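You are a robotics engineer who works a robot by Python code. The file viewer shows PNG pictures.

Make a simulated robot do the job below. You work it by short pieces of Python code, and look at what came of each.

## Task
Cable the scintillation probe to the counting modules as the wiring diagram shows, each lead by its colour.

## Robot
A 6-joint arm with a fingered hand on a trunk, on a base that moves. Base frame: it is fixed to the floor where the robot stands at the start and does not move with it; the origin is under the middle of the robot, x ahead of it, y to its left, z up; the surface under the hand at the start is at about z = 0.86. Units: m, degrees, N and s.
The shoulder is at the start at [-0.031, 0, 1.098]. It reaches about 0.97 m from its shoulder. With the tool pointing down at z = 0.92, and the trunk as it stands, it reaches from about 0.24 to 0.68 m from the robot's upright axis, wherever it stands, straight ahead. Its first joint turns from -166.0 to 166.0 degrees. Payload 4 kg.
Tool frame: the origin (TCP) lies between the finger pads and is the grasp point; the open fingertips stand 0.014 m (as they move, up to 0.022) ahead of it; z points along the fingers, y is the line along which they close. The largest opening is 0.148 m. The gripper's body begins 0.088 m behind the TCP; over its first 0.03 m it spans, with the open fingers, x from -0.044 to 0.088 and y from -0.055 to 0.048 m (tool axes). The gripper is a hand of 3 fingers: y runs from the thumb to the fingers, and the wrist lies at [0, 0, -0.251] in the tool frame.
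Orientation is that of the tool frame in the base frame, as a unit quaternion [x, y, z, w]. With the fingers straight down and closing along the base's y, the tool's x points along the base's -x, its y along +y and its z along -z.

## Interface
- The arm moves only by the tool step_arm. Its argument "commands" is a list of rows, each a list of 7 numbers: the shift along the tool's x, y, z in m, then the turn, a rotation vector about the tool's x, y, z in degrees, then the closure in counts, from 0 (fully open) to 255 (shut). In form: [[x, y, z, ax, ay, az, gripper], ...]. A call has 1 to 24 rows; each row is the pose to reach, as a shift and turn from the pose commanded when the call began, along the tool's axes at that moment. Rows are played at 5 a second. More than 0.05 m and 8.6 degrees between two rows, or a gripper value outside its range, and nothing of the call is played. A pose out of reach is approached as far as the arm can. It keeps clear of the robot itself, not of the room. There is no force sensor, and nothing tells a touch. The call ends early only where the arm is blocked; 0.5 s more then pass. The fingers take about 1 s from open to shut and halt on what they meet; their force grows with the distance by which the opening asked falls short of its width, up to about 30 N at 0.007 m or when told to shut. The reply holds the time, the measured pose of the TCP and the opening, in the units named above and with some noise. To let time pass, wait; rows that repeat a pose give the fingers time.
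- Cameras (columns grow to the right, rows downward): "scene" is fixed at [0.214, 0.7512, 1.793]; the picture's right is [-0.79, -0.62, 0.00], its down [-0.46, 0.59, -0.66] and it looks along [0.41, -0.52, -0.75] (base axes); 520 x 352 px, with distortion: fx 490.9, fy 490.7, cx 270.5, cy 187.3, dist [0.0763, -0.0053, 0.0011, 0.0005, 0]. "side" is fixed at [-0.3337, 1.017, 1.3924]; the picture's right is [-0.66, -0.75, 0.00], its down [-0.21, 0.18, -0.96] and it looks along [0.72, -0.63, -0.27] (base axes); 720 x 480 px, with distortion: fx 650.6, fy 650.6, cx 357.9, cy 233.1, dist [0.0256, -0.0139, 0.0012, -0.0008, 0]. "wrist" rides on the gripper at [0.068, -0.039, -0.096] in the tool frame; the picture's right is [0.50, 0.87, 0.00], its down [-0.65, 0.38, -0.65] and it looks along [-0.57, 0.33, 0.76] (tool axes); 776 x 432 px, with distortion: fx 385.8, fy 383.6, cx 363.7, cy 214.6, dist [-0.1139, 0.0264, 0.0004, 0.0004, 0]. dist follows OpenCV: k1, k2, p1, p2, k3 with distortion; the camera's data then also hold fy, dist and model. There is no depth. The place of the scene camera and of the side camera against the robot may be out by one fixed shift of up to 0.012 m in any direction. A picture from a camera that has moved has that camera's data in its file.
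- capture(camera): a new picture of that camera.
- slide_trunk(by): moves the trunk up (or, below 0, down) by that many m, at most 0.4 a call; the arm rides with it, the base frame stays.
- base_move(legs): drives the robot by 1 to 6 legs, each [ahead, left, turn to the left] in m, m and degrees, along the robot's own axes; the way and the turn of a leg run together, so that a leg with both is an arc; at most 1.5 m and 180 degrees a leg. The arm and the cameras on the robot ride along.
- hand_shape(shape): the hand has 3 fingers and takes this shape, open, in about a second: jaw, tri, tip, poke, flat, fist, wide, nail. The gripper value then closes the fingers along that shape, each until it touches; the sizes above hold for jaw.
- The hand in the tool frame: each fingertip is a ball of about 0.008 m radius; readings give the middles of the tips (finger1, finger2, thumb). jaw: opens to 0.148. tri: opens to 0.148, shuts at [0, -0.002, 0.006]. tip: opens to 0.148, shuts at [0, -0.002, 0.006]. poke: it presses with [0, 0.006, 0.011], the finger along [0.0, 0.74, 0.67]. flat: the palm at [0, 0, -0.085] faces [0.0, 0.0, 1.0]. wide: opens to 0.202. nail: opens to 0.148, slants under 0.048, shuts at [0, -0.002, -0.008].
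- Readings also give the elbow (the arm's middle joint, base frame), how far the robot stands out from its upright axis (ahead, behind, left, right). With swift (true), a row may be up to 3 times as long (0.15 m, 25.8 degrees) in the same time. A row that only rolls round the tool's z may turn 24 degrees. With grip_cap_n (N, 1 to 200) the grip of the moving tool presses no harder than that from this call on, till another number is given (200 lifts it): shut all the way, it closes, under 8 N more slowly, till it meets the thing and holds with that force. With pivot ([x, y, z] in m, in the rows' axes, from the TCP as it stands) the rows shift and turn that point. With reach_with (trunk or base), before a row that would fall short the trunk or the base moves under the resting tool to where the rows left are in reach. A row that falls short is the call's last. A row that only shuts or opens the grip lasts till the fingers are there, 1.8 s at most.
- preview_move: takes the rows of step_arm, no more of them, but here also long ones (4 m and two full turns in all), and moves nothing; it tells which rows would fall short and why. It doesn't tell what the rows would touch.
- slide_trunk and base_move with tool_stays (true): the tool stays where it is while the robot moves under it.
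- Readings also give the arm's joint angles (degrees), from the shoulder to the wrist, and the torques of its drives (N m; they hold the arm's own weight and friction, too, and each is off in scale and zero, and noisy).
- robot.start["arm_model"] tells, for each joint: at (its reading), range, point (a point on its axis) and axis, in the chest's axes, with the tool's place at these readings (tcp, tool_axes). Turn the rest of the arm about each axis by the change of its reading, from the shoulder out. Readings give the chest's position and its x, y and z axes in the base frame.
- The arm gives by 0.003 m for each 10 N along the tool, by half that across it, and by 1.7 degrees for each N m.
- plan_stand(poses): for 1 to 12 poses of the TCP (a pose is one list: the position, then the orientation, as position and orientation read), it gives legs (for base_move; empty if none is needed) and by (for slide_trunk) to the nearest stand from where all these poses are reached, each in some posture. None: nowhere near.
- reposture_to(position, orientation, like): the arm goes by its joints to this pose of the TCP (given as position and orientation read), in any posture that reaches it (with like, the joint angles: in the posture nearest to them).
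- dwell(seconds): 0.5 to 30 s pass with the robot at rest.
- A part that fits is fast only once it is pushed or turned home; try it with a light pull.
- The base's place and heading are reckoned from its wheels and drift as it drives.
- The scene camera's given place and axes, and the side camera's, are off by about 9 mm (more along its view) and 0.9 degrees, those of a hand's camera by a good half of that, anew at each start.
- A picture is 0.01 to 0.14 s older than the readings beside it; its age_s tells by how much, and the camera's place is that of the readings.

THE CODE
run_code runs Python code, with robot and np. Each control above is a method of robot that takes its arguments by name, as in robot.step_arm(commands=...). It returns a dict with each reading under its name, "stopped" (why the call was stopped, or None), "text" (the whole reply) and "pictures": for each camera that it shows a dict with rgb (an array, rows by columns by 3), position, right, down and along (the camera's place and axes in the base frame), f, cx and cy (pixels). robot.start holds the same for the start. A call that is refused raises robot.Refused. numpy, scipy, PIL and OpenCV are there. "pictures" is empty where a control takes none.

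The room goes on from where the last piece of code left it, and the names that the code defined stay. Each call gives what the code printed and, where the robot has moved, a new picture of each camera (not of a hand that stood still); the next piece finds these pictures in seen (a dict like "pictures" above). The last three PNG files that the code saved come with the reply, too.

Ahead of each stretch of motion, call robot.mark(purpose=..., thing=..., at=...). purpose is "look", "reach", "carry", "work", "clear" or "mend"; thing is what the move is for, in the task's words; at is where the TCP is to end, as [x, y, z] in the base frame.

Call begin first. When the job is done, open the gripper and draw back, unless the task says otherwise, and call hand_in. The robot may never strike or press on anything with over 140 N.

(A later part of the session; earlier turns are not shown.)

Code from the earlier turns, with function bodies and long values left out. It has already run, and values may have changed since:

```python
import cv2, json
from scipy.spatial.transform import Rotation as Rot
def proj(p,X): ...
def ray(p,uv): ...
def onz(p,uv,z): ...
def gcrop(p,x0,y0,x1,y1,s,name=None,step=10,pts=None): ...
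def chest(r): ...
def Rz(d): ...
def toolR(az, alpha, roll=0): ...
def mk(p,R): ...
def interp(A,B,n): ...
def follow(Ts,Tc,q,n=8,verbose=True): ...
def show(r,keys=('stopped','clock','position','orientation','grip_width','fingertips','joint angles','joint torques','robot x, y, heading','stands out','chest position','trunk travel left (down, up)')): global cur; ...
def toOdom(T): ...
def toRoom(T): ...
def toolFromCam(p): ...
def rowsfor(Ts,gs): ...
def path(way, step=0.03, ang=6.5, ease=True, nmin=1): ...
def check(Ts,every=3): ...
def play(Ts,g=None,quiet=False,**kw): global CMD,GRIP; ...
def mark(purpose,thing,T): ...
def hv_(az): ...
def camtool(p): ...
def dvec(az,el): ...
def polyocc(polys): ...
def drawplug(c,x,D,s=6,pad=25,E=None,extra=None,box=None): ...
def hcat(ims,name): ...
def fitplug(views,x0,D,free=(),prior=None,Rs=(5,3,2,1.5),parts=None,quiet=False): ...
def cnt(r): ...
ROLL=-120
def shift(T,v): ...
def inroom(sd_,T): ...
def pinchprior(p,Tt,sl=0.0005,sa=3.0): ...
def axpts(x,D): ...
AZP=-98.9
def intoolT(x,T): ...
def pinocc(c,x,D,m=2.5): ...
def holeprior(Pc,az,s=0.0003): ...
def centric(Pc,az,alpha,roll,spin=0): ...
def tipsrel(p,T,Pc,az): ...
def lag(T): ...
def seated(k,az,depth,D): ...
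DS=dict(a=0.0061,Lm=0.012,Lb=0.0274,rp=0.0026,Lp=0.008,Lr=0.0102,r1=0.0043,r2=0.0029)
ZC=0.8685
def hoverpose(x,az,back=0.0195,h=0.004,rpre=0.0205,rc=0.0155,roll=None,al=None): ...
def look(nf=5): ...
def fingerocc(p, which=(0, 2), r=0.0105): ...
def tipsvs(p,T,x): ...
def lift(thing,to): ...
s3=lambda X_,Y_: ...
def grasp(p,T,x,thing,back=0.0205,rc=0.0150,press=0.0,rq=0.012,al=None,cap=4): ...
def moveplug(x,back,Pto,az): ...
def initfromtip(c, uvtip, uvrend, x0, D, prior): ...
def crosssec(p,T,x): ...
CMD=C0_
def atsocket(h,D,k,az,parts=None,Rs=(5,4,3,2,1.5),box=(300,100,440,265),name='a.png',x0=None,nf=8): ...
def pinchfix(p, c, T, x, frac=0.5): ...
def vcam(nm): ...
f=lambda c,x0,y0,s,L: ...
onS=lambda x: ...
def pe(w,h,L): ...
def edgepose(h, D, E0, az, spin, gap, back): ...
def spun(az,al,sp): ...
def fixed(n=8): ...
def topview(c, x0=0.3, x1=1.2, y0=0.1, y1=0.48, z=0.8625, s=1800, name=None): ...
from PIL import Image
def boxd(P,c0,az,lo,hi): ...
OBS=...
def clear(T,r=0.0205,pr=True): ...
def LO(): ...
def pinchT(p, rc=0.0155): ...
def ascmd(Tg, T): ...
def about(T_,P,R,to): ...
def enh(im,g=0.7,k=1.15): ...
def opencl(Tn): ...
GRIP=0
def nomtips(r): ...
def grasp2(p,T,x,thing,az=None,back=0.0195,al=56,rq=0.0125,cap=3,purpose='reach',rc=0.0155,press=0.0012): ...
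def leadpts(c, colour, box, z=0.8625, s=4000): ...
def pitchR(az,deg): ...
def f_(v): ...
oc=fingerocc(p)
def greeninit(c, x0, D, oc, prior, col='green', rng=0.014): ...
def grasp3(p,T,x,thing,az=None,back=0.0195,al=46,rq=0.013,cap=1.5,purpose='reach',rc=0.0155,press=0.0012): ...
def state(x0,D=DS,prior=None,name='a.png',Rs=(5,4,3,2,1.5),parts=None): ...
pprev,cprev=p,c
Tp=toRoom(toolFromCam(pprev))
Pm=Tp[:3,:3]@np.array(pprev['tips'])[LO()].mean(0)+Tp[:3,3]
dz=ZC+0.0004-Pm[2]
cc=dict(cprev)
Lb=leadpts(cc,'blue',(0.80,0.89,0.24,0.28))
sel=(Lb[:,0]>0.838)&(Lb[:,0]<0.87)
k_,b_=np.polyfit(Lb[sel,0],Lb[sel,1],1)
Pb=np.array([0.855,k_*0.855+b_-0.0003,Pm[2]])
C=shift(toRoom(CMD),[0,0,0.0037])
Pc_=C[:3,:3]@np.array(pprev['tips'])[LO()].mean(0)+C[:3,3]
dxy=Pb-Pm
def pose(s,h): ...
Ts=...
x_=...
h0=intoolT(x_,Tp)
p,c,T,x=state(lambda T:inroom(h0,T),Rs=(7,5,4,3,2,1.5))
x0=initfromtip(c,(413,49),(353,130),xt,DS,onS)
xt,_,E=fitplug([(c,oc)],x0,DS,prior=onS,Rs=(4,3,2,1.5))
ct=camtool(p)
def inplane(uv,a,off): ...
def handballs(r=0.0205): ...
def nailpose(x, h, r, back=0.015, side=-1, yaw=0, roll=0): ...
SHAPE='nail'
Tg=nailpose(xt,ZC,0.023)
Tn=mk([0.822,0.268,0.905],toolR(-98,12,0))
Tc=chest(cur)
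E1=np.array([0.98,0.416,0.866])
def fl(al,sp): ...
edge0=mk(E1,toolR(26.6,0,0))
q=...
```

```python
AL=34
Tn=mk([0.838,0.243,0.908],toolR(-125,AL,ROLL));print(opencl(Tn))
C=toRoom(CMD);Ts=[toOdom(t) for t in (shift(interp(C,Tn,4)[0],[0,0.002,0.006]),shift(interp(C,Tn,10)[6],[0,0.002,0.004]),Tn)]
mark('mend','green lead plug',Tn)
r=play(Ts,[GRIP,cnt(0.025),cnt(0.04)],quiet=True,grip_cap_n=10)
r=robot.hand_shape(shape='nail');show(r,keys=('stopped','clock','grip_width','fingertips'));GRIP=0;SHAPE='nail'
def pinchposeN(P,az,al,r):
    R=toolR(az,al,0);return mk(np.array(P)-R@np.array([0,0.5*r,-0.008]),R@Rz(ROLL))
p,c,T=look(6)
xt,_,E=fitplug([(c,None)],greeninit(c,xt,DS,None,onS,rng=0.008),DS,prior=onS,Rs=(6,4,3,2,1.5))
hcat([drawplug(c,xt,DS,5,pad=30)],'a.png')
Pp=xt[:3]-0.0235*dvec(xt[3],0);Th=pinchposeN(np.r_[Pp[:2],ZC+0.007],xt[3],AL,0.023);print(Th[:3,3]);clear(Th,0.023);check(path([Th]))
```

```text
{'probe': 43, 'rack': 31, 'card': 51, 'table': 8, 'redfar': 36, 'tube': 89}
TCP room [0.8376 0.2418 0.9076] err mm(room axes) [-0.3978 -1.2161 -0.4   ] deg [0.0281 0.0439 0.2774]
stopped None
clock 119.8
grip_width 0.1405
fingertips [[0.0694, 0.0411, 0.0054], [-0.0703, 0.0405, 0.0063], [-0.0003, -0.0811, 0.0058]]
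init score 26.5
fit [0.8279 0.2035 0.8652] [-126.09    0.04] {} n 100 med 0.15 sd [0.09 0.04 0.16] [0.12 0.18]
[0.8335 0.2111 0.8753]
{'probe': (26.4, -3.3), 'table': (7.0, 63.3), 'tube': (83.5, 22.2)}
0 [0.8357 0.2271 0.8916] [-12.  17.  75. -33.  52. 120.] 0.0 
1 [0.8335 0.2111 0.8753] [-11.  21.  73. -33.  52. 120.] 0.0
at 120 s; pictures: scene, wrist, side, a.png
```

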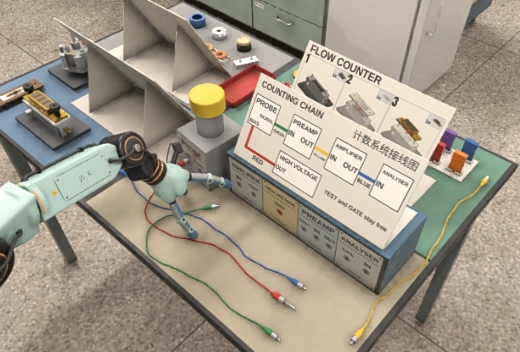

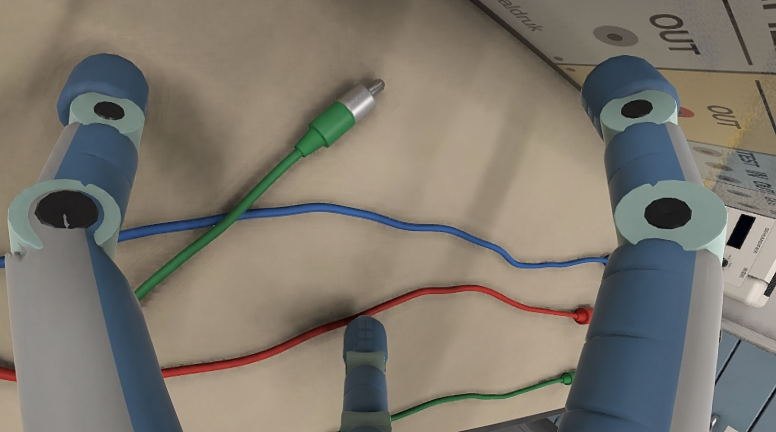

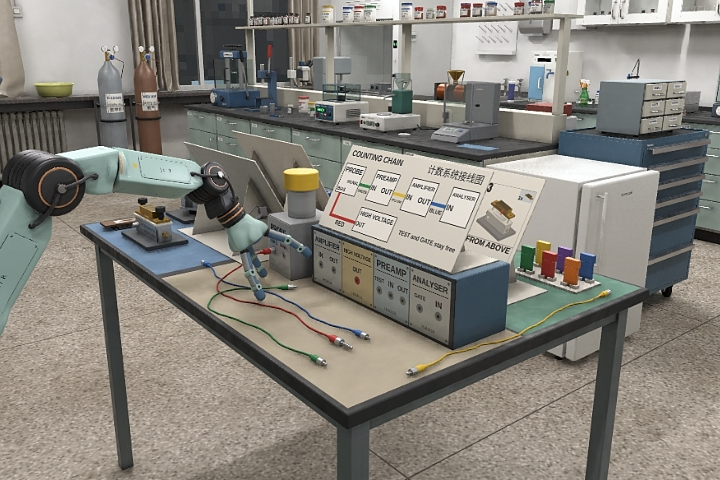

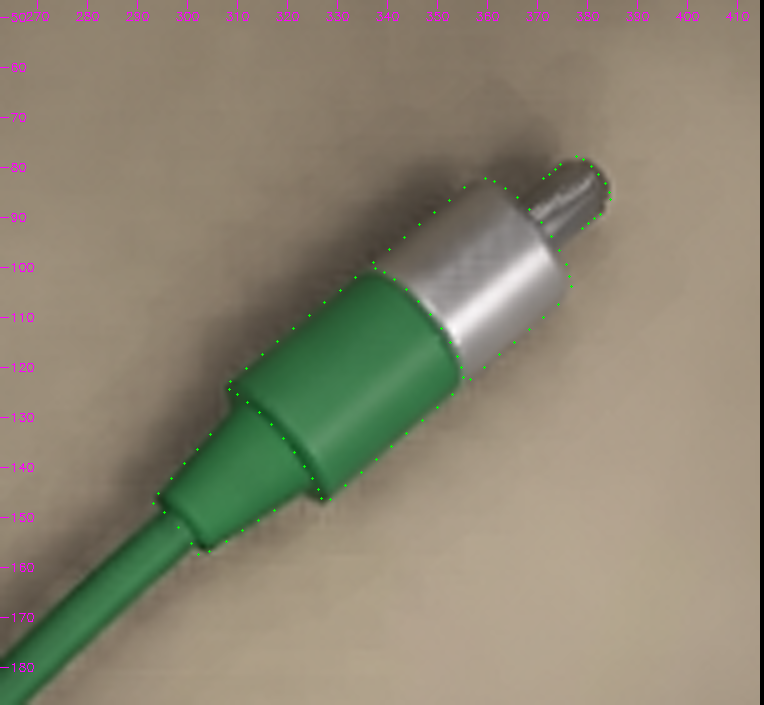

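```python
AL=35;AZG=-117
Pp=xt[:3]-0.0195*dvec(xt[3],0)-0.0035*hv_(AZG)
Tf=pinchposeN(np.r_[Pp[:2],ZC-0.002],AZG,AL,0.023);clear(Tf,0.023)
Th=shift(Tf,[0,0,0.011]);C=toRoom(CMD);way=interp(C,Th,20)
Ts=[way[i] for i in (0,2,5,10,15,18,19,19)];rs=[0.066,0.05,0.034,0.023,0.023,0.023,0.023,0.023]
for t,r_ in zip(Ts,[0.082,0.08,0.066,0.05,0.034,0.023,0.023]): clear(t,r_)
mark('reach','green lead plug',Th)
r=play([toOdom(t) for t in Ts],[cnt(v) for v in rs])
def fingerocc(p,which=(0,2),r=0.0105):
    ct=camtool(p);polys=[]
    for i in which:
        t=np.array(p['tips'][i]);e=np.r_[t[:2]/np.linalg.norm(t[:2]),0];rr=np.linalg.norm(t[:2])
        if t[2]<-0.003: dip=t+e*0.0192+[0,0,-0.0088];pip=e*(0.0598+0.6*(rr-0.0233))+[0,0,-0.0453]
        else: dip=t+e*0.0135+[0,0,-0.016];pip=e*(0.047+0.45*(rr-0.016))+[0,0,-0.039]
        base=e*0.036+[0,0,-0.085]
        for A,B,ra,rb in ((t,dip,r-0.001,r+0.001),(dip,pip,r+0.001,r+0.001),(pip,base*0.5+pip*0.5,r+0.002,r+0.002)):
            pts=[]
            for P,q in ((A,ra),(B,rb)):
                v=P-ct['position'];v/=np.linalg.norm(v);a=np.cross(v,[0,0,1.]);a/=np.linalg.norm(a);b=np.cross(v,a);th=np.linspace(0,2*np.pi,16)[:,None]
                pts.append(proj(ct,P+q*(np.cos(th)*a+np.sin(th)*b)))
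            polys.append(cv2.convexHull(np.vstack(pts).astype(np.float32))[:,0])
    f=polyocc(polys);f.polys=polys;return f
p,c,T,x=state(xt,prior=onS,Rs=(8,6,4,3,2,1.5))
```

```text
{'probe': (31.7, 8.7), 'table': (-2.0, 53.1)}
{'table': (10.0, 94.4)}
{'table': (7.5, 91.2)}
{'probe': (41.6, 24.2), 'table': (6.8, 86.4)}
{'probe': (34.3, 18.3), 'table': (3.6, 78.4)}
{'probe': (29.7, 13.0), 'table': (0.5, 70.4)}
{'probe': (33.1, 9.7), 'table': (10.5, 65.7)}
{'probe': (31.7, 8.7), 'table': (9.0, 64.1)}
stopped None
clock 122.1
grip_width 0.0314
fingertips [[0.0201, 0.0118, -0.0081], [-0.0197, 0.0111, -0.0081], [0.0, -0.0248, -0.0078]]
joint angles [-9.4, 18.4, 0.0, 76.1, -30.0, 45.2, 110.3]
joint torques [-1.81, -22.78, 1.01, -6.74, -0.25, -0.29, 0.01]
chest position [0.8354, 0.8988, 0.8682]
TCP room [0.834  0.2078 0.8783] err mm(room axes) [-0.6245 -2.0085  0.7571] deg [0.2085 0.1286 0.03  ]
fit [0.8277 0.204  0.8651] [-126.1     0.06] {} n 90 med 0.25 sd [0.1  0.04 0.14] [0.15 0.18]
pinch along -23.3 lat 0.9 height over contact 7.7 (each [8.  7.4]) spread 41.0
f1 along 5.4 left 4.2 up 31.4 radial 31.7 ang 82
f2 along -19.8 left -19.2 up 11.4 radial 22.4 ang 149
th along -26.7 left 21.1 up 10.8 radial 23.7 ang 27
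T-CMD [ 0.1167  0.0649 -1.0252]
at 122 s; pictures: scene, wrist, side, a.png
```

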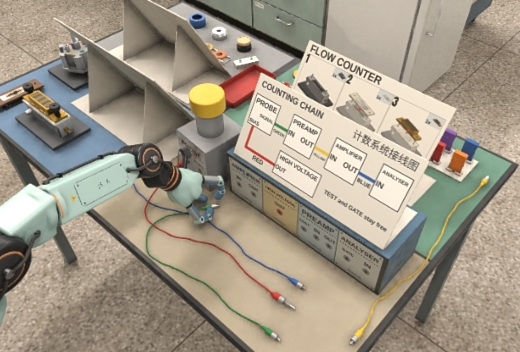

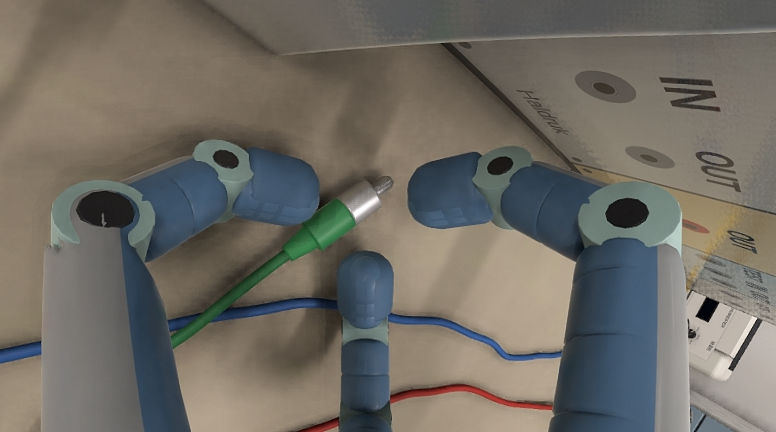

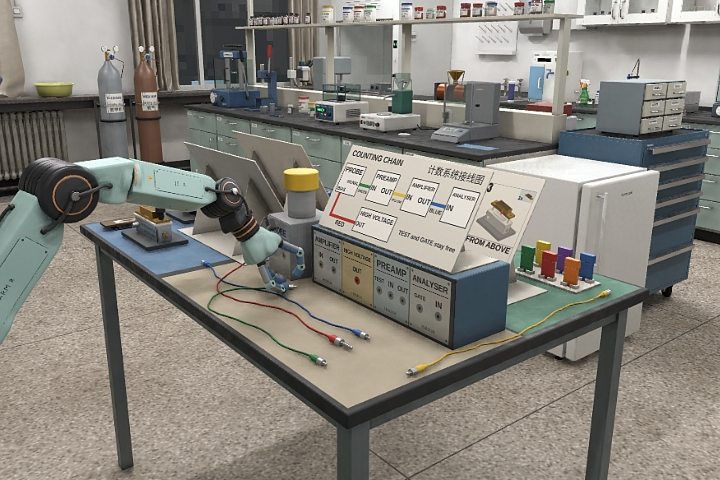

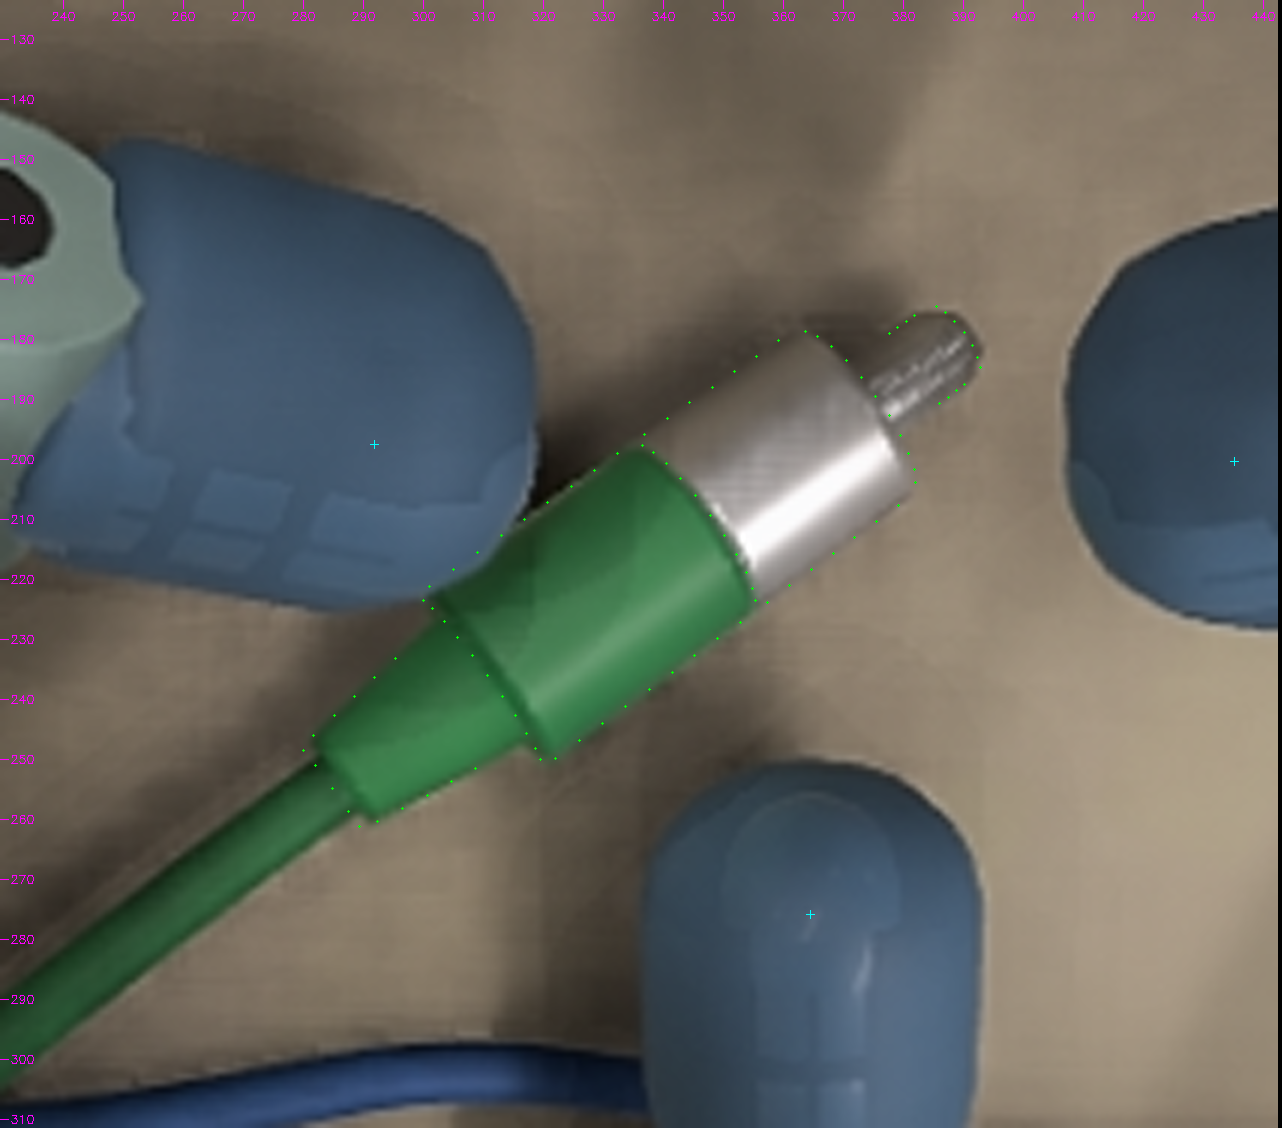

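```python
C=toRoom(CMD);l=np.array([-np.sin(np.radians(x[3])),np.cos(np.radians(x[3])),0]);B=shift(C,-0.0006*l+0.0005*dvec(x[3],0))
Ts=[shift(B,[0,0,-z]) for z in (0.005,0.0085,0.0088,0.0105,0.0112,0.0112,0.0112)]
mark('reach','green lead plug',Ts[-1])
r=play([toOdom(t) for t in Ts],[GRIP]*3+[cnt(0.017)]+[cnt(0.012)]*3,grip_cap_n=5)
x[3]=-120
p,c,T,x=state(x,prior=onS,Rs=(8,6,4,3,2,1.5))
```

```text
stopped None
clock 124.3
grip_width 0.0113
fingertips [[0.008, 0.0039, -0.0106], [-0.0119, 0.0087, -0.0086], [0.0, -0.0133, -0.0099]]
joint angles [-9.3, 18.7, 0.0, 77.1, -30.7, 44.3, 111.1]
joint torques [-2.61, -20.19, 0.98, -5.83, 0.13, -0.88, 0.08]
chest position [0.8354, 0.8993, 0.8682]
TCP room [0.8335 0.2092 0.8677] err mm(room axes) [-0.3169 -0.5806  1.3571] deg [-0.1427 -0.2049  0.0514]
fit [0.8264 0.2025 0.8653] [-121.48    0.01] {} n 48 med 0.19 sd [0.11 0.05 0.16] [0.19 0.19]
pinch along -20.6 lat 1.2 height over contact 3.0 (each [2.7 3.3]) spread 25.0
f1 along -9.1 left 3.7 up 16.0 radial 16.5 ang 77
f2 along -19.0 left -11.2 up 5.9 radial 12.7 ang 152
th along -22.2 left 13.6 up 6.5 radial 15.1 ang 26
T-CMD [ 0.4427 -0.1739  1.2144]
at 124 s; pictures: scene, wrist, side, a.png
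```

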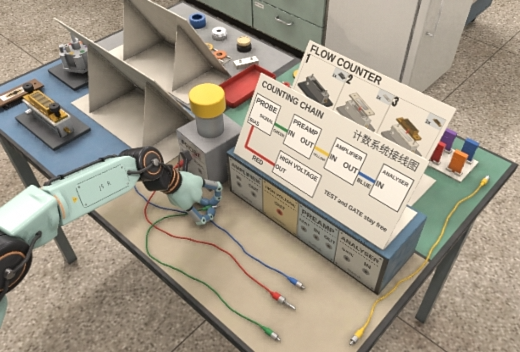

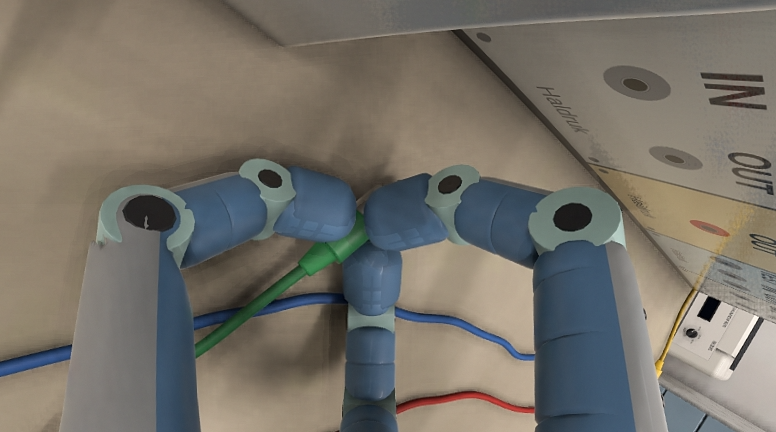

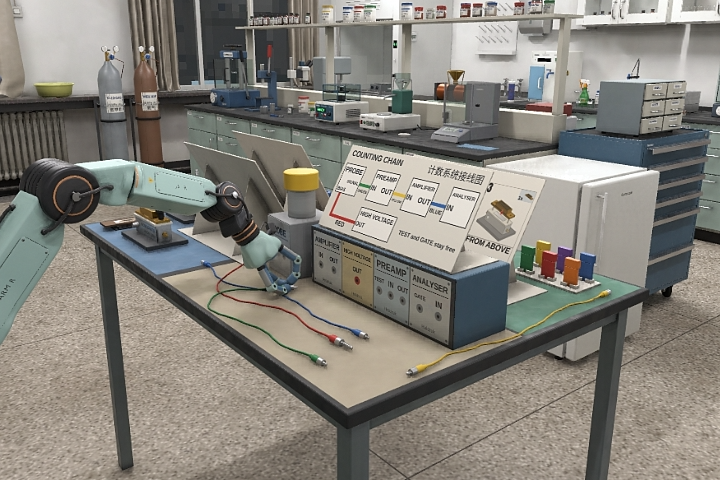

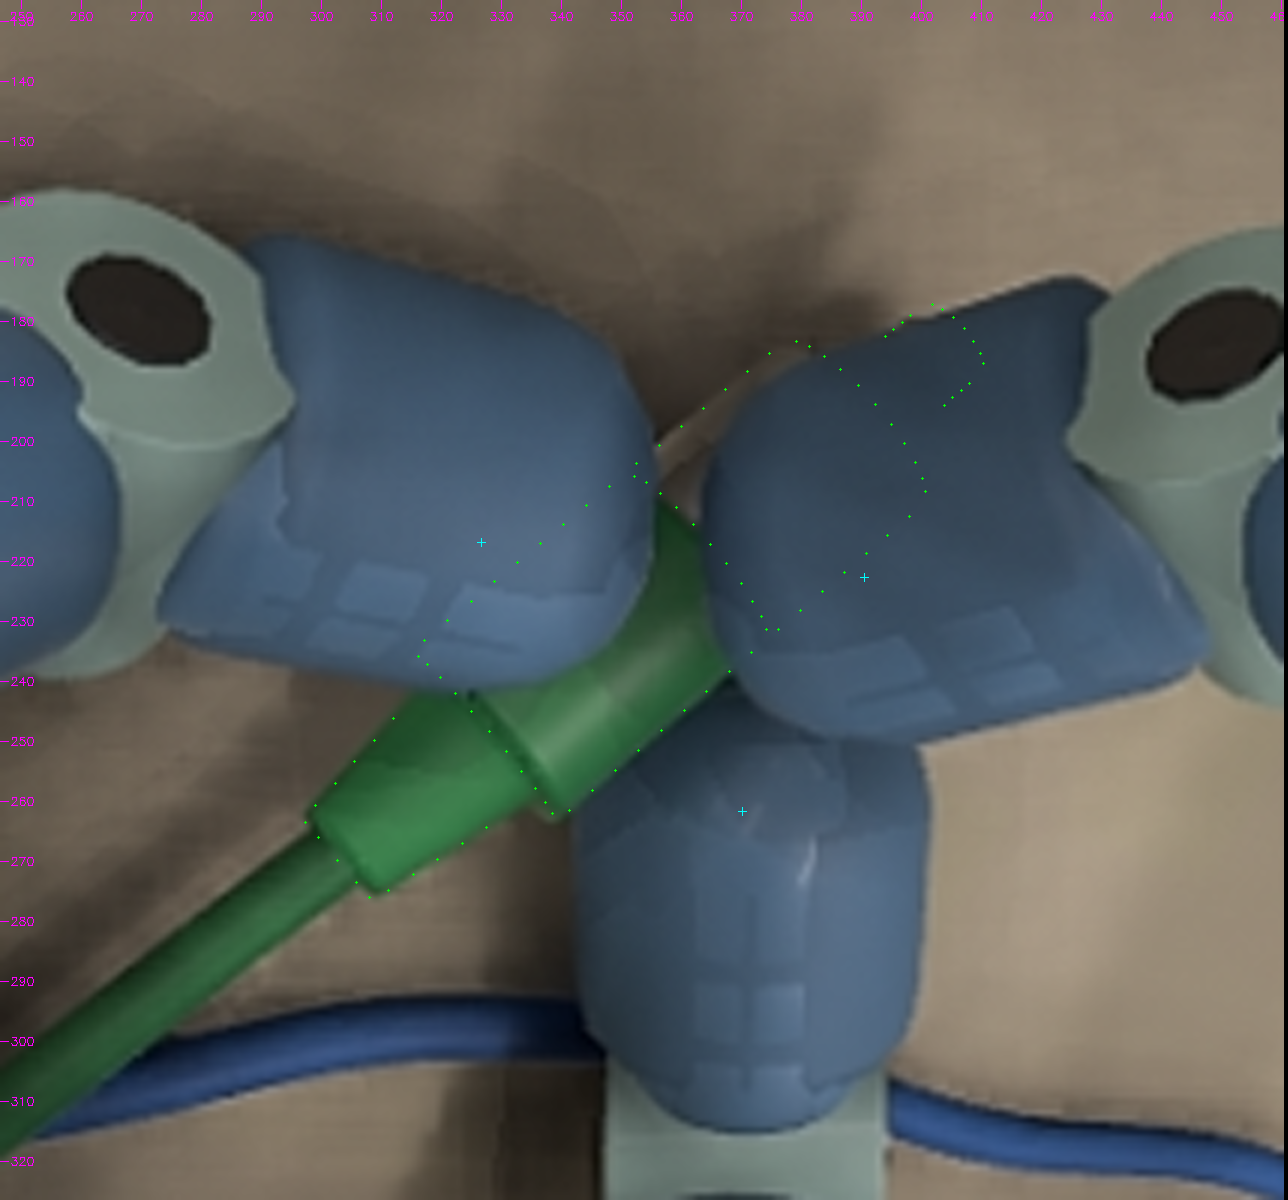

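```python
C=toRoom(CMD);Ts=[shift(C,[0,0,z]) for z in (0.004,0.010)];h0=intoolT(x,T);xb=x.copy()
mark('carry','green lead plug',Ts[-1])
r=play([toOdom(t) for t in Ts])
p,c,T,x=state(lambda T:inroom(h0,T),Rs=(7,5,4,3,2,1.5))
```

```text
stopped None
clock 125.0
grip_width 0.0111
fingertips [[0.0069, 0.0039, -0.0113], [-0.0119, 0.0087, -0.0086], [0.0, -0.0133, -0.0099]]
joint angles [-9.2, 18.4, 0.0, 76.4, -30.0, 44.9, 110.3]
joint torques [-1.5, -22.93, 0.96, -6.28, -0.15, -0.45, -0.08]
chest position [0.8354, 0.8989, 0.8682]
TCP room [0.8329 0.2086 0.8756] err mm(room axes) [-0.8851 -1.2108 -0.7429] deg [ 0.1665 -0.0503  0.1602]
fit [0.8268 0.2016 0.8709] [-122.63   -6.07] {} n 49 med 0.13 sd [0.17 0.07 0.25] [0.36 0.47]
pinch along -20.6 lat 0.3 height over contact 10.2 (each [ 9.8 10.6]) spread 25.0
f1 along -12.1 left 2.4 up 16.4 radial 16.6 ang 82
f2 along -19.4 left -12.1 up 5.4 radial 13.2 ang 156
th along -23.2 left 12.7 up 5.7 radial 13.9 ang 24
T-CMD [ 0.5249 -0.7623 -1.5908]
at 125 s; pictures: scene, wrist, side, a.png
```

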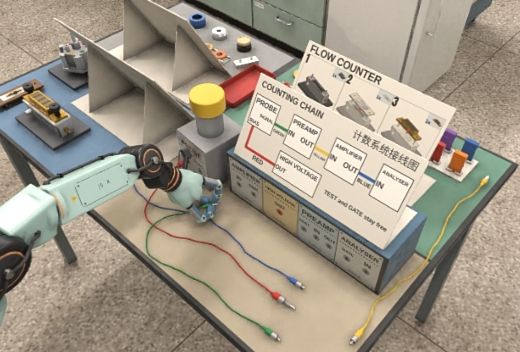

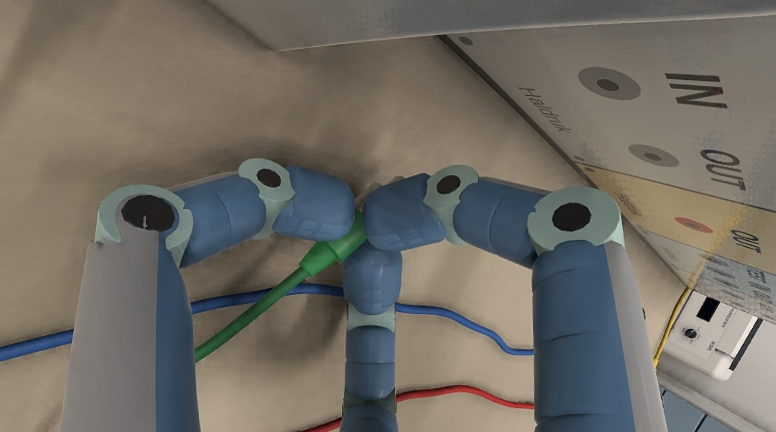

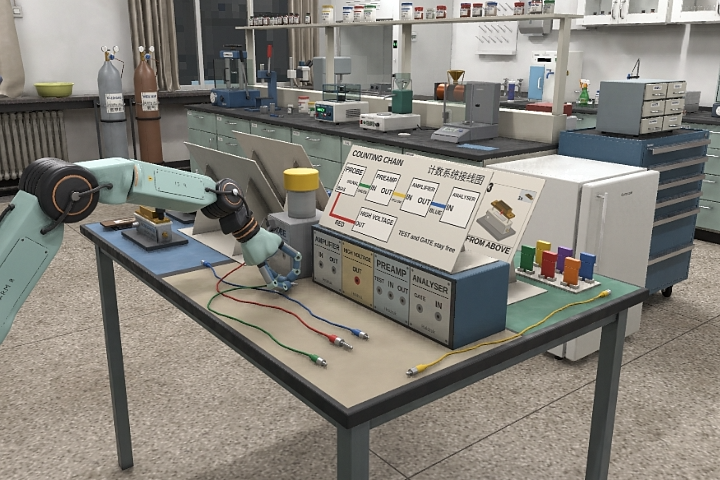

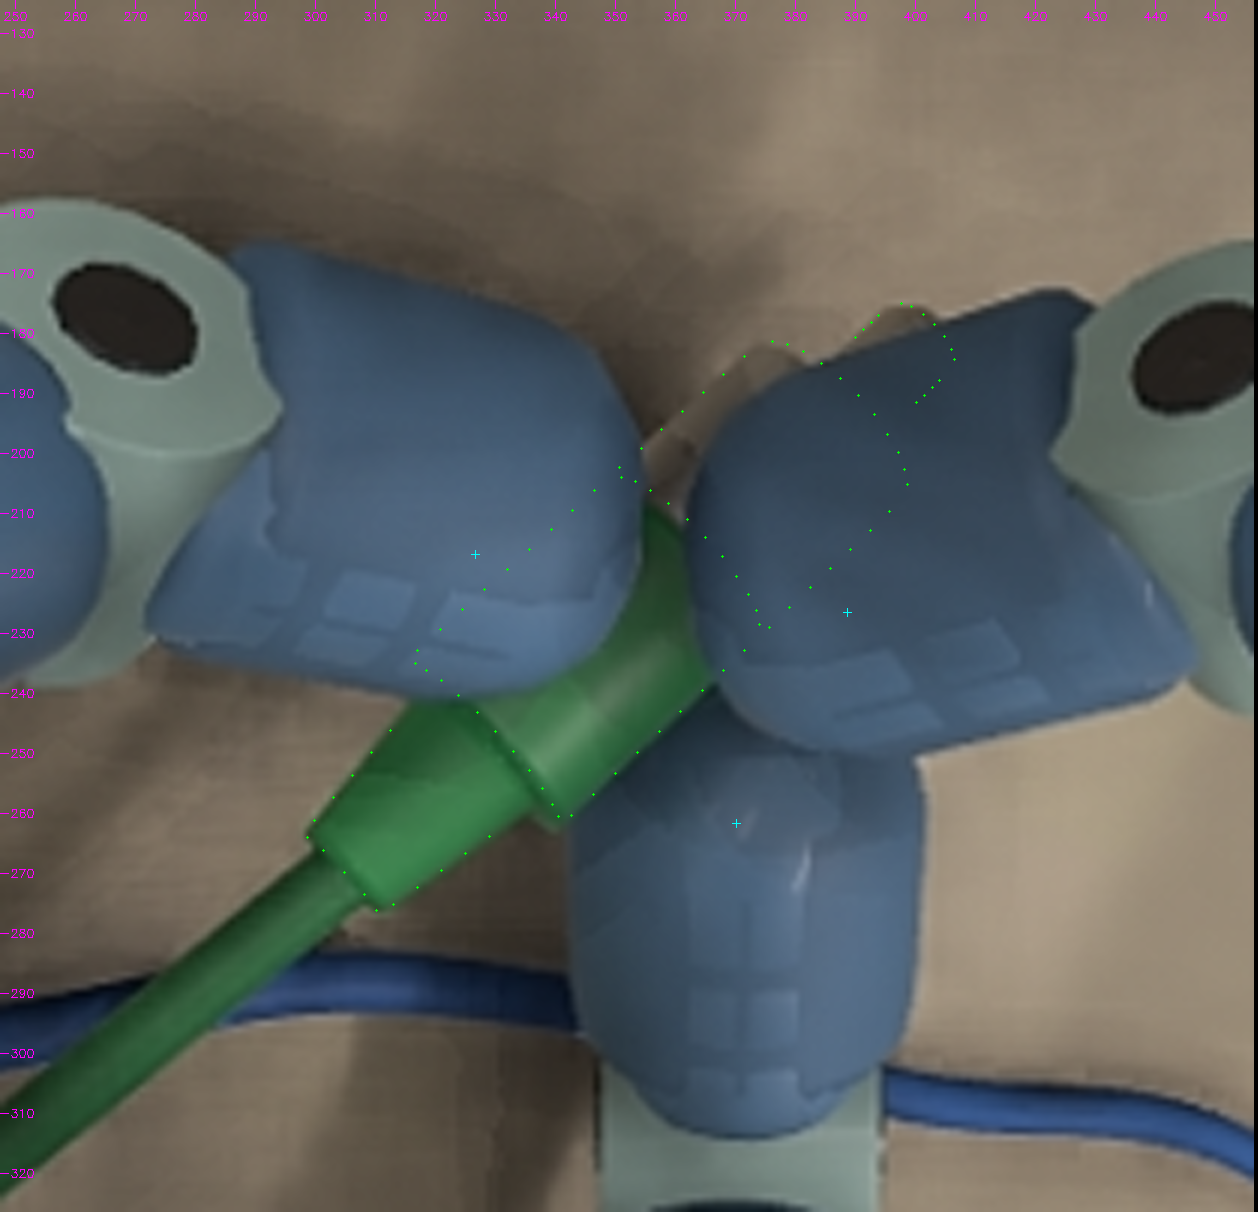

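```python
h=intoolT(x,T);print(h,'alpha_rel',90-np.degrees(np.arccos(h[1][2])))
EP=np.array([0.877,0.175,0.9975]);dP=hv_(AZP)
Te,w=edgepose(h,DS,EP+0.016*dP,AZP,45,0.006,0.0206);print(w);clear(Te,0.014)
Tpre=shift(Te,w*0.013-dP*0.012);C=toRoom(CMD)
W1=shift(interp(C,Tpre,10)[0],[0,0.012,0.03]);W2=shift(interp(C,Tpre,10)[6],[-0.008,0.028,0.02])
Ts=path([W1,W2,Tpre],step=0.016,ang=5)
for t in Ts[::2]+[Ts[-1]]: print(np.round(toRoom(t)[:3,3],3),end=' ');clear(toRoom(t),0.014)
check(Ts,3)
for al in (55,70,82):
    t=centric(EP+0.016*dP+w*0.006,AZP,al,ROLL,45);t=mk(t[:3,3]+t[:3,2]*0.014,t[:3,:3]);clear(t,0.014);check([Ts[-1],toOdom(t)],5)
```

```text
(array([0.0036, 0.0059, 0.0089]), array([0.6014, 0.4596, 0.6535])) alpha_rel 40.80531541216088
[-0.6986  0.1094  0.7071]
{'probe': (6.3, 79.7), 'rack': (18.5, 67.6), 'card': (-0.8, 50.4), 'tube': (11.6, 47.0)}
[0.834 0.211 0.884] {'probe': (34.4, 10.6), 'table': (17.5, 70.0)}
[0.836 0.216 0.913] {}
[0.838 0.215 0.936] {}
[0.841 0.211 0.958] {}
[0.844 0.207 0.98 ] {}
[0.849 0.194 0.999] {}
[0.859 0.17  1.011] {'probe': (16.3, 101.8), 'card': (16.2, 71.3)}
[0.861 0.163 1.014] {'probe': (17.0, 97.0), 'card': (10.7, 65.0)}
0 [0.8343 0.211  0.8836] [ -9.  17.  77. -29.  45. 109.] 0.0 
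3 [0.8372 0.2161 0.9253] [ -7.  13.  77. -19.  43. 101.] 0.0 
6 [0.841  0.2109 0.9583] [-1. 10. 79.  6. 37. 80.] 0.0 
9 [0.8451 0.2045 0.9901] [ 5.  9. 80. 37. 37. 55.] 0.0 
12 [0.8589 0.1696 1.0113] [ 9. 14. 73. 59. 43. 40.] 0.0 
13 [0.8613 0.1633 1.0145] [ 9. 16. 72. 62. 44. 38.] 0.0 
{'probe': (-0.1, 75.3), 'rack': (17.8, 82.8), 'card': (15.8, 72.7), 'tube': (6.9, 48.0)}
0 [0.8613 0.1633 1.0145] [ 9. 16. 72. 62. 44. 38.] 0.0 
1 [0.8728 0.152  0.9981] [ 2. 12. 84. 75. 20. 28.] 0.0 
{'probe': (-0.6, 72.4), 'rack': (21.0, 94.5), 'card': (23.7, 91.1), 'tube': (4.7, 60.4)}
0 [0.8613 0.1633 1.0145] [ 9. 16. 72. 62. 44. 38.] 0.0 
1 [0.8712 0.1512 0.9996] [ -4.  10.  94. 166.  14. -61.] 0.0 LIM
{'probe': (-0.7, 67.5), 'rack': (22.9, 101.7), 'tube': (2.4, 69.8)}
0 [0.8613 0.1633 1.0145] [ 9. 16. 72. 62. 44. 38.] 0.0 
1 [0.8698 0.1509 1.0009] [ -8.  12.  97.  20. -29.  87.] 0.0
at 125 s; pictures: none, as the robot has not moved
```

```python
def pitchAbout(T_,P,az,spin,deg):
    # turn the hand back (deg>0: nose up) about the rolled pinch axis through P
    ax=Rot.from_rotvec(hv_(az)*np.radians(spin)).apply(np.cross([0,0,1.],hv_(az)))
    return about(T_,P,Rot.from_rotvec(-ax*np.radians(deg)).as_matrix(),P)
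Te2=pitchAbout(Te,EP+0.016*dP+w*0.006,AZP,45,5)
Tpre=shift(Te2,w*0.012-dP*0.006)
W2=shift(interp(C,Tpre,10)[6],[-0.008,0.032,0.022])
Ts=path([W1,W2,Tpre],step=0.016,ang=5)
print([min(min(v) for v in clear(toRoom(t),0.014,False).values()) for t in Ts]);check(Ts,4)
mark('carry','green lead plug',Tpre)
r=play(Ts)
p,c,T,x=state(lambda T:inroom(h,T),Rs=(7,5,4,3,2,1.5))
```

```text
[np.float64(10.7), np.float64(16.0), np.float64(26.2), np.float64(38.1), np.float64(40.3), np.float64(39.5), np.float64(38.6), np.float64(37.6), np.float64(36.4), np.float64(33.6), np.float64(23.5), np.float64(15.8), np.float64(14.4), np.float64(8.7)]
0 [0.8343 0.2111 0.8838] [ -9.  17.  77. -29.  45. 109.] 0.0 
4 [0.8384 0.2144 0.9373] [ -5.  11.  79. -12.  39.  96.] 0.0 
8 [0.8434 0.2069 0.9839] [ 3.  7. 83. 27. 32. 63.] 0.0 
12 [0.8583 0.1643 1.0117] [ 7. 13. 77. 63. 36. 35.] 0.0 
13 [0.8605 0.1577 1.0144] [ 8. 14. 76. 66. 37. 33.] 0.0 
stopped None
clock 128.4
grip_width 0.011
fingertips [[0.0067, 0.0028, -0.0123], [-0.0114, 0.0093, -0.0082], [0.0, -0.0133, -0.0099]]
joint angles [7.7, 14.2, 0.0, 76.0, 66.9, 36.9, 33.0]
joint torques [-0.79, -22.63, 0.96, -6.87, 0.58, -0.25, -0.03]
chest position [0.8355, 0.8988, 0.8682]
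TCP room [0.8594 0.1568 1.0143] err mm(room axes) [-1.0836 -0.8575 -0.0973] deg [-0.0813  0.3397  0.1601]
fit [0.8583 0.1471 1.011 ] [-101.08    7.92] {} n 51 med 0.28 sd [0.06 0.11 0.22] [0.15 0.57]
pinch along -21.4 lat -3.7 height over contact 144.5 (each [135.7 153.4]) spread 25.4
f1 along -12.8 left -9.9 up 14.2 radial 17.3 ang 125
f2 along -19.5 left -12.4 up -4.2 radial 13.1 ang -161
th along -22.3 left 5.0 up 14.1 radial 14.9 ang 71
T-CMD [-0.4966  0.2751 -1.2344]
at 128 s; pictures: scene, wrist, side, a.png
```

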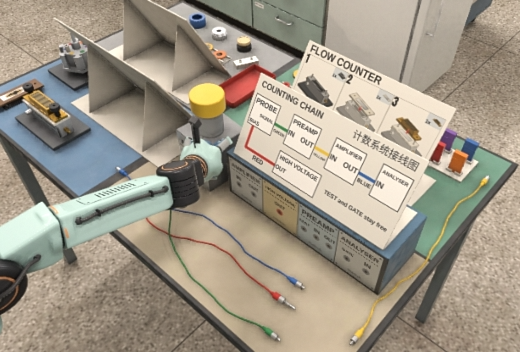

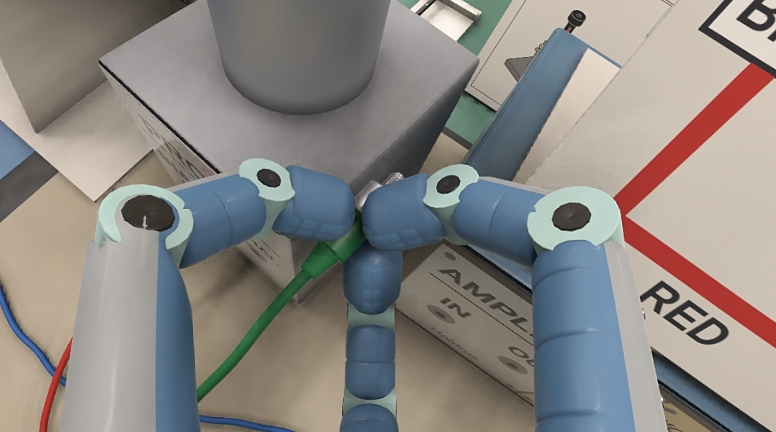

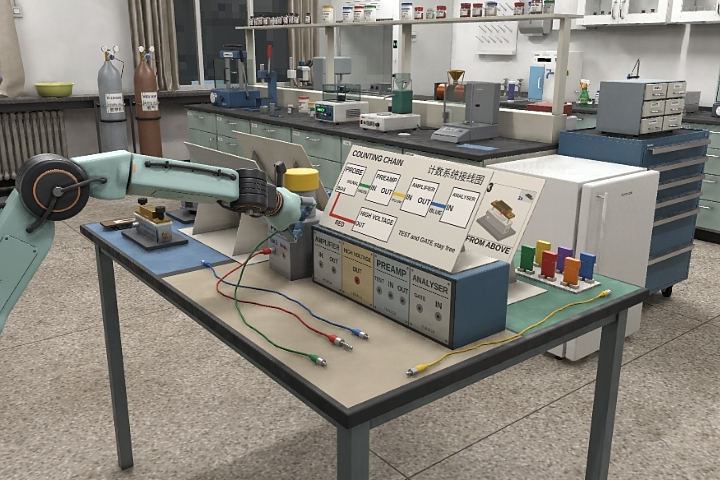

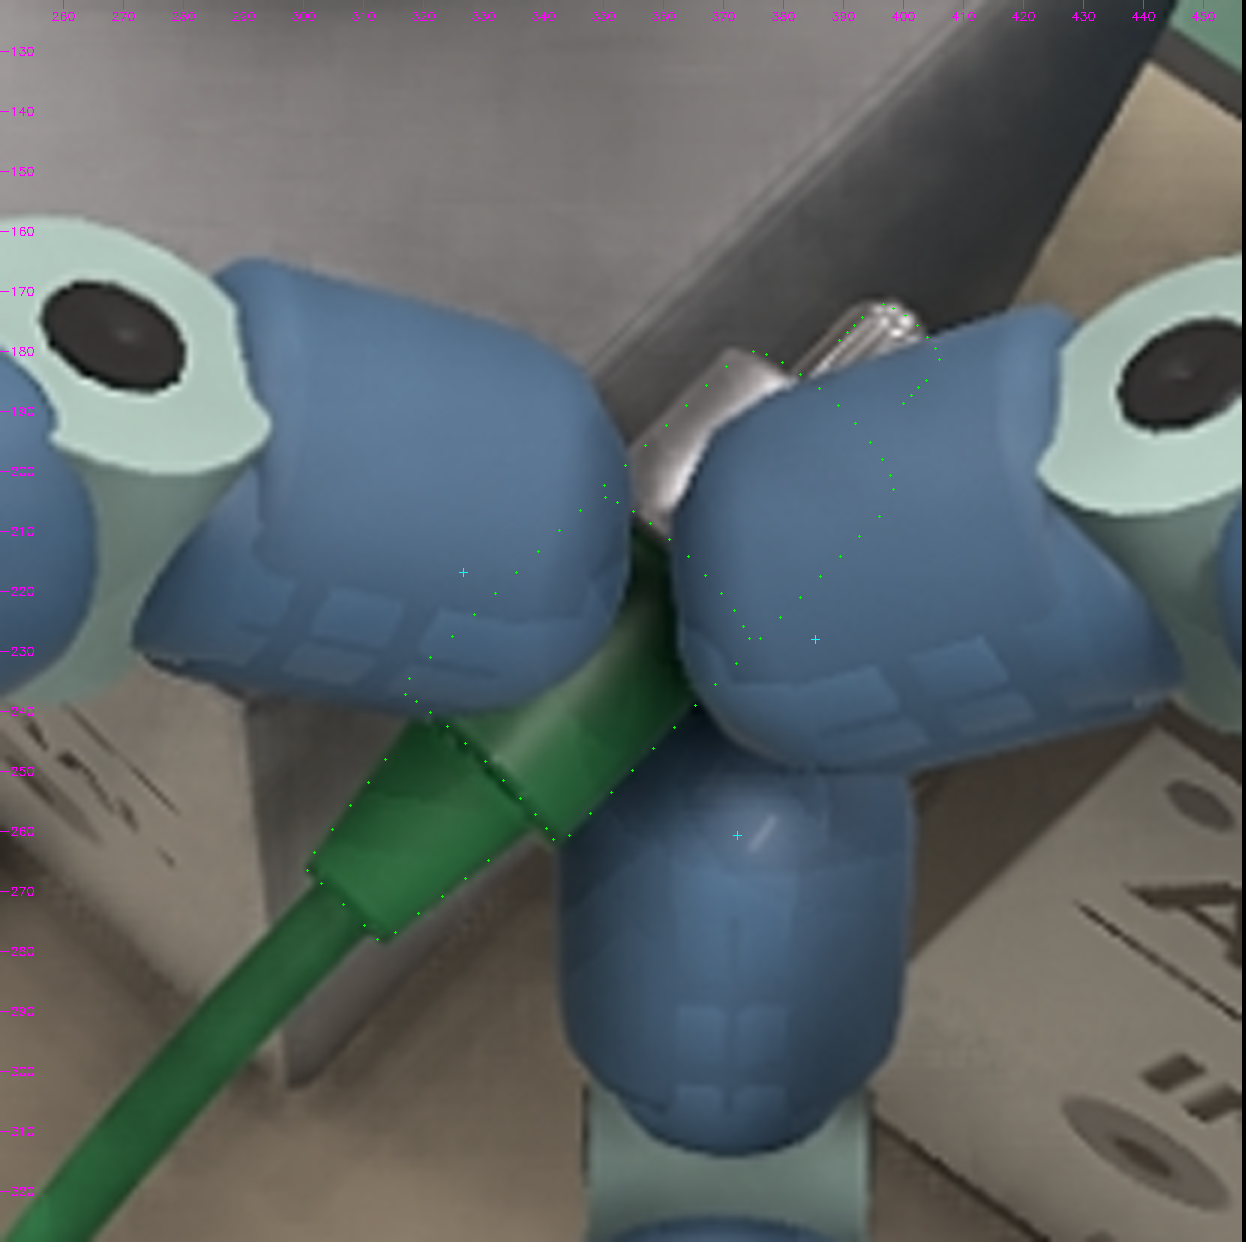

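```python
cc=dict(c);cc['position']=c['position']+np.array([0,0,0.0008]);Tt=shift(T,[0,0,0.0008]);xx=x.copy();xx[2]+=0.0008
lP=np.array([-dP[1],dP[0],0])
cor=[EP,EP+lP*0.118,EP+dP*0.118,EP-[0,0,0.1375]]+[EP+dP*s for s in (0.03,0.05,0.08)]+[EP-[0,0,0.06]]
Image.fromarray(gcrop(cc,80,30,500,320,3.5,step=20,pts=proj(cc,cor))).save('a.png')
for uv in ((352,179),(380,153),(408,127),(470,66)):
    P=onz(cc,uv,0.9975)-EP;print(uv,'along %.1f left %.1f'%(P@dP*1e3,P@lP*1e3))
for uv in ((110,73),(160,119),(215,170)):
    P=onz(cc,uv,0.9975)-EP;print(uv,'along %.1f left %.1f'%(P@dP*1e3,P@lP*1e3))
```

```text
(352, 179) along 33.4 left 1.4
(380, 153) along 50.3 left 1.1
(408, 127) along 68.9 left 0.9
(470, 66) along 120.3 left 1.5
(110, 73) along 0.1 left 109.0
(160, 119) along 0.3 left 74.5
(215, 170) along 0.2 left 41.1
at 128 s; pictures: a.png
```

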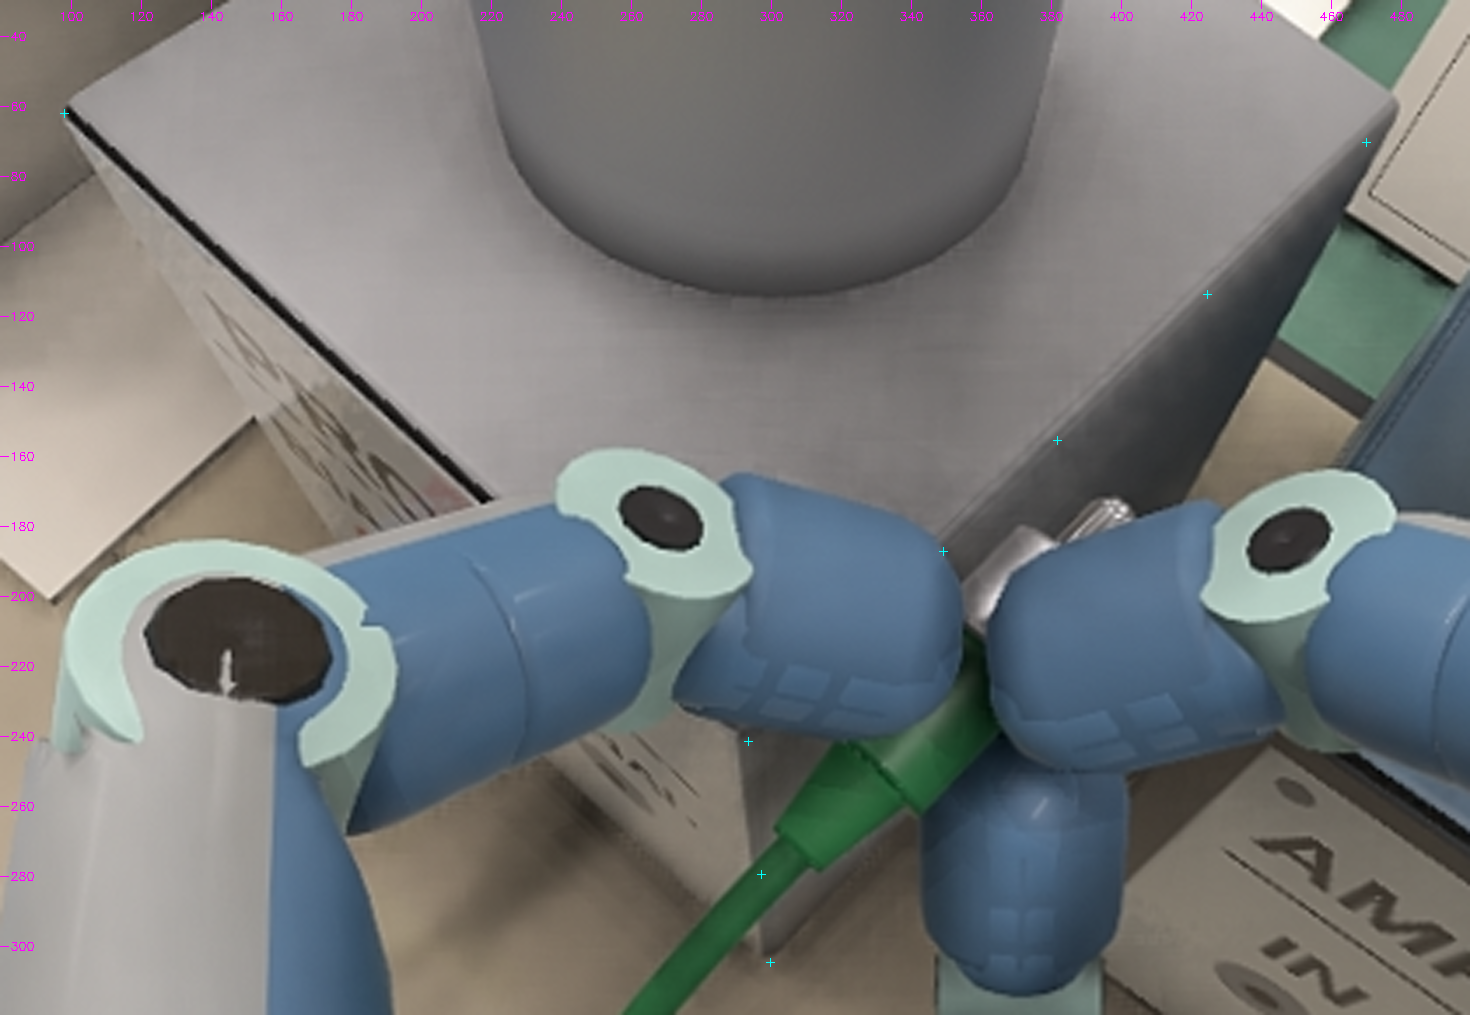

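```python
h2=intoolT(x,T);print(h,h2)
hm=(h2[0],(h[1]+2*h2[1])/np.linalg.norm(h[1]+2*h2[1]))
E0=EP+0.0007*lP+0.019*dP
Te,w=edgepose(hm,DS,E0,AZP,45,0.006,0.021);Te=ascmd(Te,Tt)
Pv=E0+w*0.006+dP*0.004+(toRoom(CMD)[:3,3]-Tt[:3,3])
al0=90-np.degrees(np.arccos(hm[1][2]));print(al0)
def flip(al,press): return shift(pitchAbout(Te,Pv,AZP,45,al-al0),-w*press)
Ts=[interp(toRoom(CMD),flip(al0+4,-0.004),2)[0],flip(al0+4,-0.004),flip(al0+5,-0.0005)]+[flip(a,pr_) for a,pr_ in ((51,0.001),(55,0.002),(58.5,0.003),(61,0.0035),(63,0.004))]
for t in Ts: clear(t,0.0145)
check([toOdom(t) for t in Ts],1)
```

```text
(array([0.0036, 0.0059, 0.0089]), array([0.6014, 0.4596, 0.6535])) (array([0.0042, 0.0054, 0.0089]), array([0.6573, 0.4093, 0.6328]))
39.80082951163993
{'probe': (12.2, 84.2), 'rack': (20.7, 77.4), 'card': (3.3, 60.0), 'tube': (15.3, 54.3)}
{'probe': (8.3, 78.2), 'rack': (17.9, 71.8), 'card': (-1.7, 52.9), 'tube': (9.2, 46.2)}
{'probe': (5.5, 75.9), 'rack': (18.5, 71.0), 'card': (-0.6, 53.3), 'tube': (7.3, 43.9)}
{'probe': (4.2, 73.4), 'rack': (19.1, 76.1), 'card': (5.8, 62.2), 'tube': (6.1, 46.4)}
{'probe': (3.2, 72.1), 'rack': (19.6, 79.3), 'card': (9.7, 67.8), 'tube': (5.3, 48.5)}
{'probe': (2.3, 71.2), 'rack': (20.0, 82.1), 'card': (13.0, 72.7), 'tube': (4.6, 50.6)}
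{'probe': (1.8, 70.8), 'rack': (20.4, 84.2), 'card': (15.0, 76.2), 'tube': (4.2, 52.4)}
{'probe': (1.3, 70.5), 'rack': (20.7, 85.8), 'card': (16.6, 78.9), 'tube': (3.9, 53.9)}
0 [0.8632 0.1524 1.0116] [ 7. 15. 73. 62. 38. 38.] 0.0 
1 [0.8659 0.1471 1.0087] [ 7. 17. 71. 58. 39. 43.] 0.0 
2 [0.8683 0.1468 1.0063] [ 6. 16. 72. 59. 37. 42.] 0.0 
3 [0.8689 0.147  1.0057] [ 4. 14. 79. 68. 28. 33.] 0.0 
4 [0.8694 0.1473 1.0053] [ 3. 12. 83. 77. 22. 24.] 0.0 
5 [0.8699 0.1475 1.0048] [ 2. 11. 86. 88. 18. 13.] 0.0 
6 [0.8701 0.1476 1.0046] [  1.  11.  88. 100.  16.   1.] 0.0 
7 [0.8704 0.1478 1.0044] [ -0.  11.  89. 112.  14. -11.] 0.0
at 128 s; pictures: none, as the robot has not moved
```

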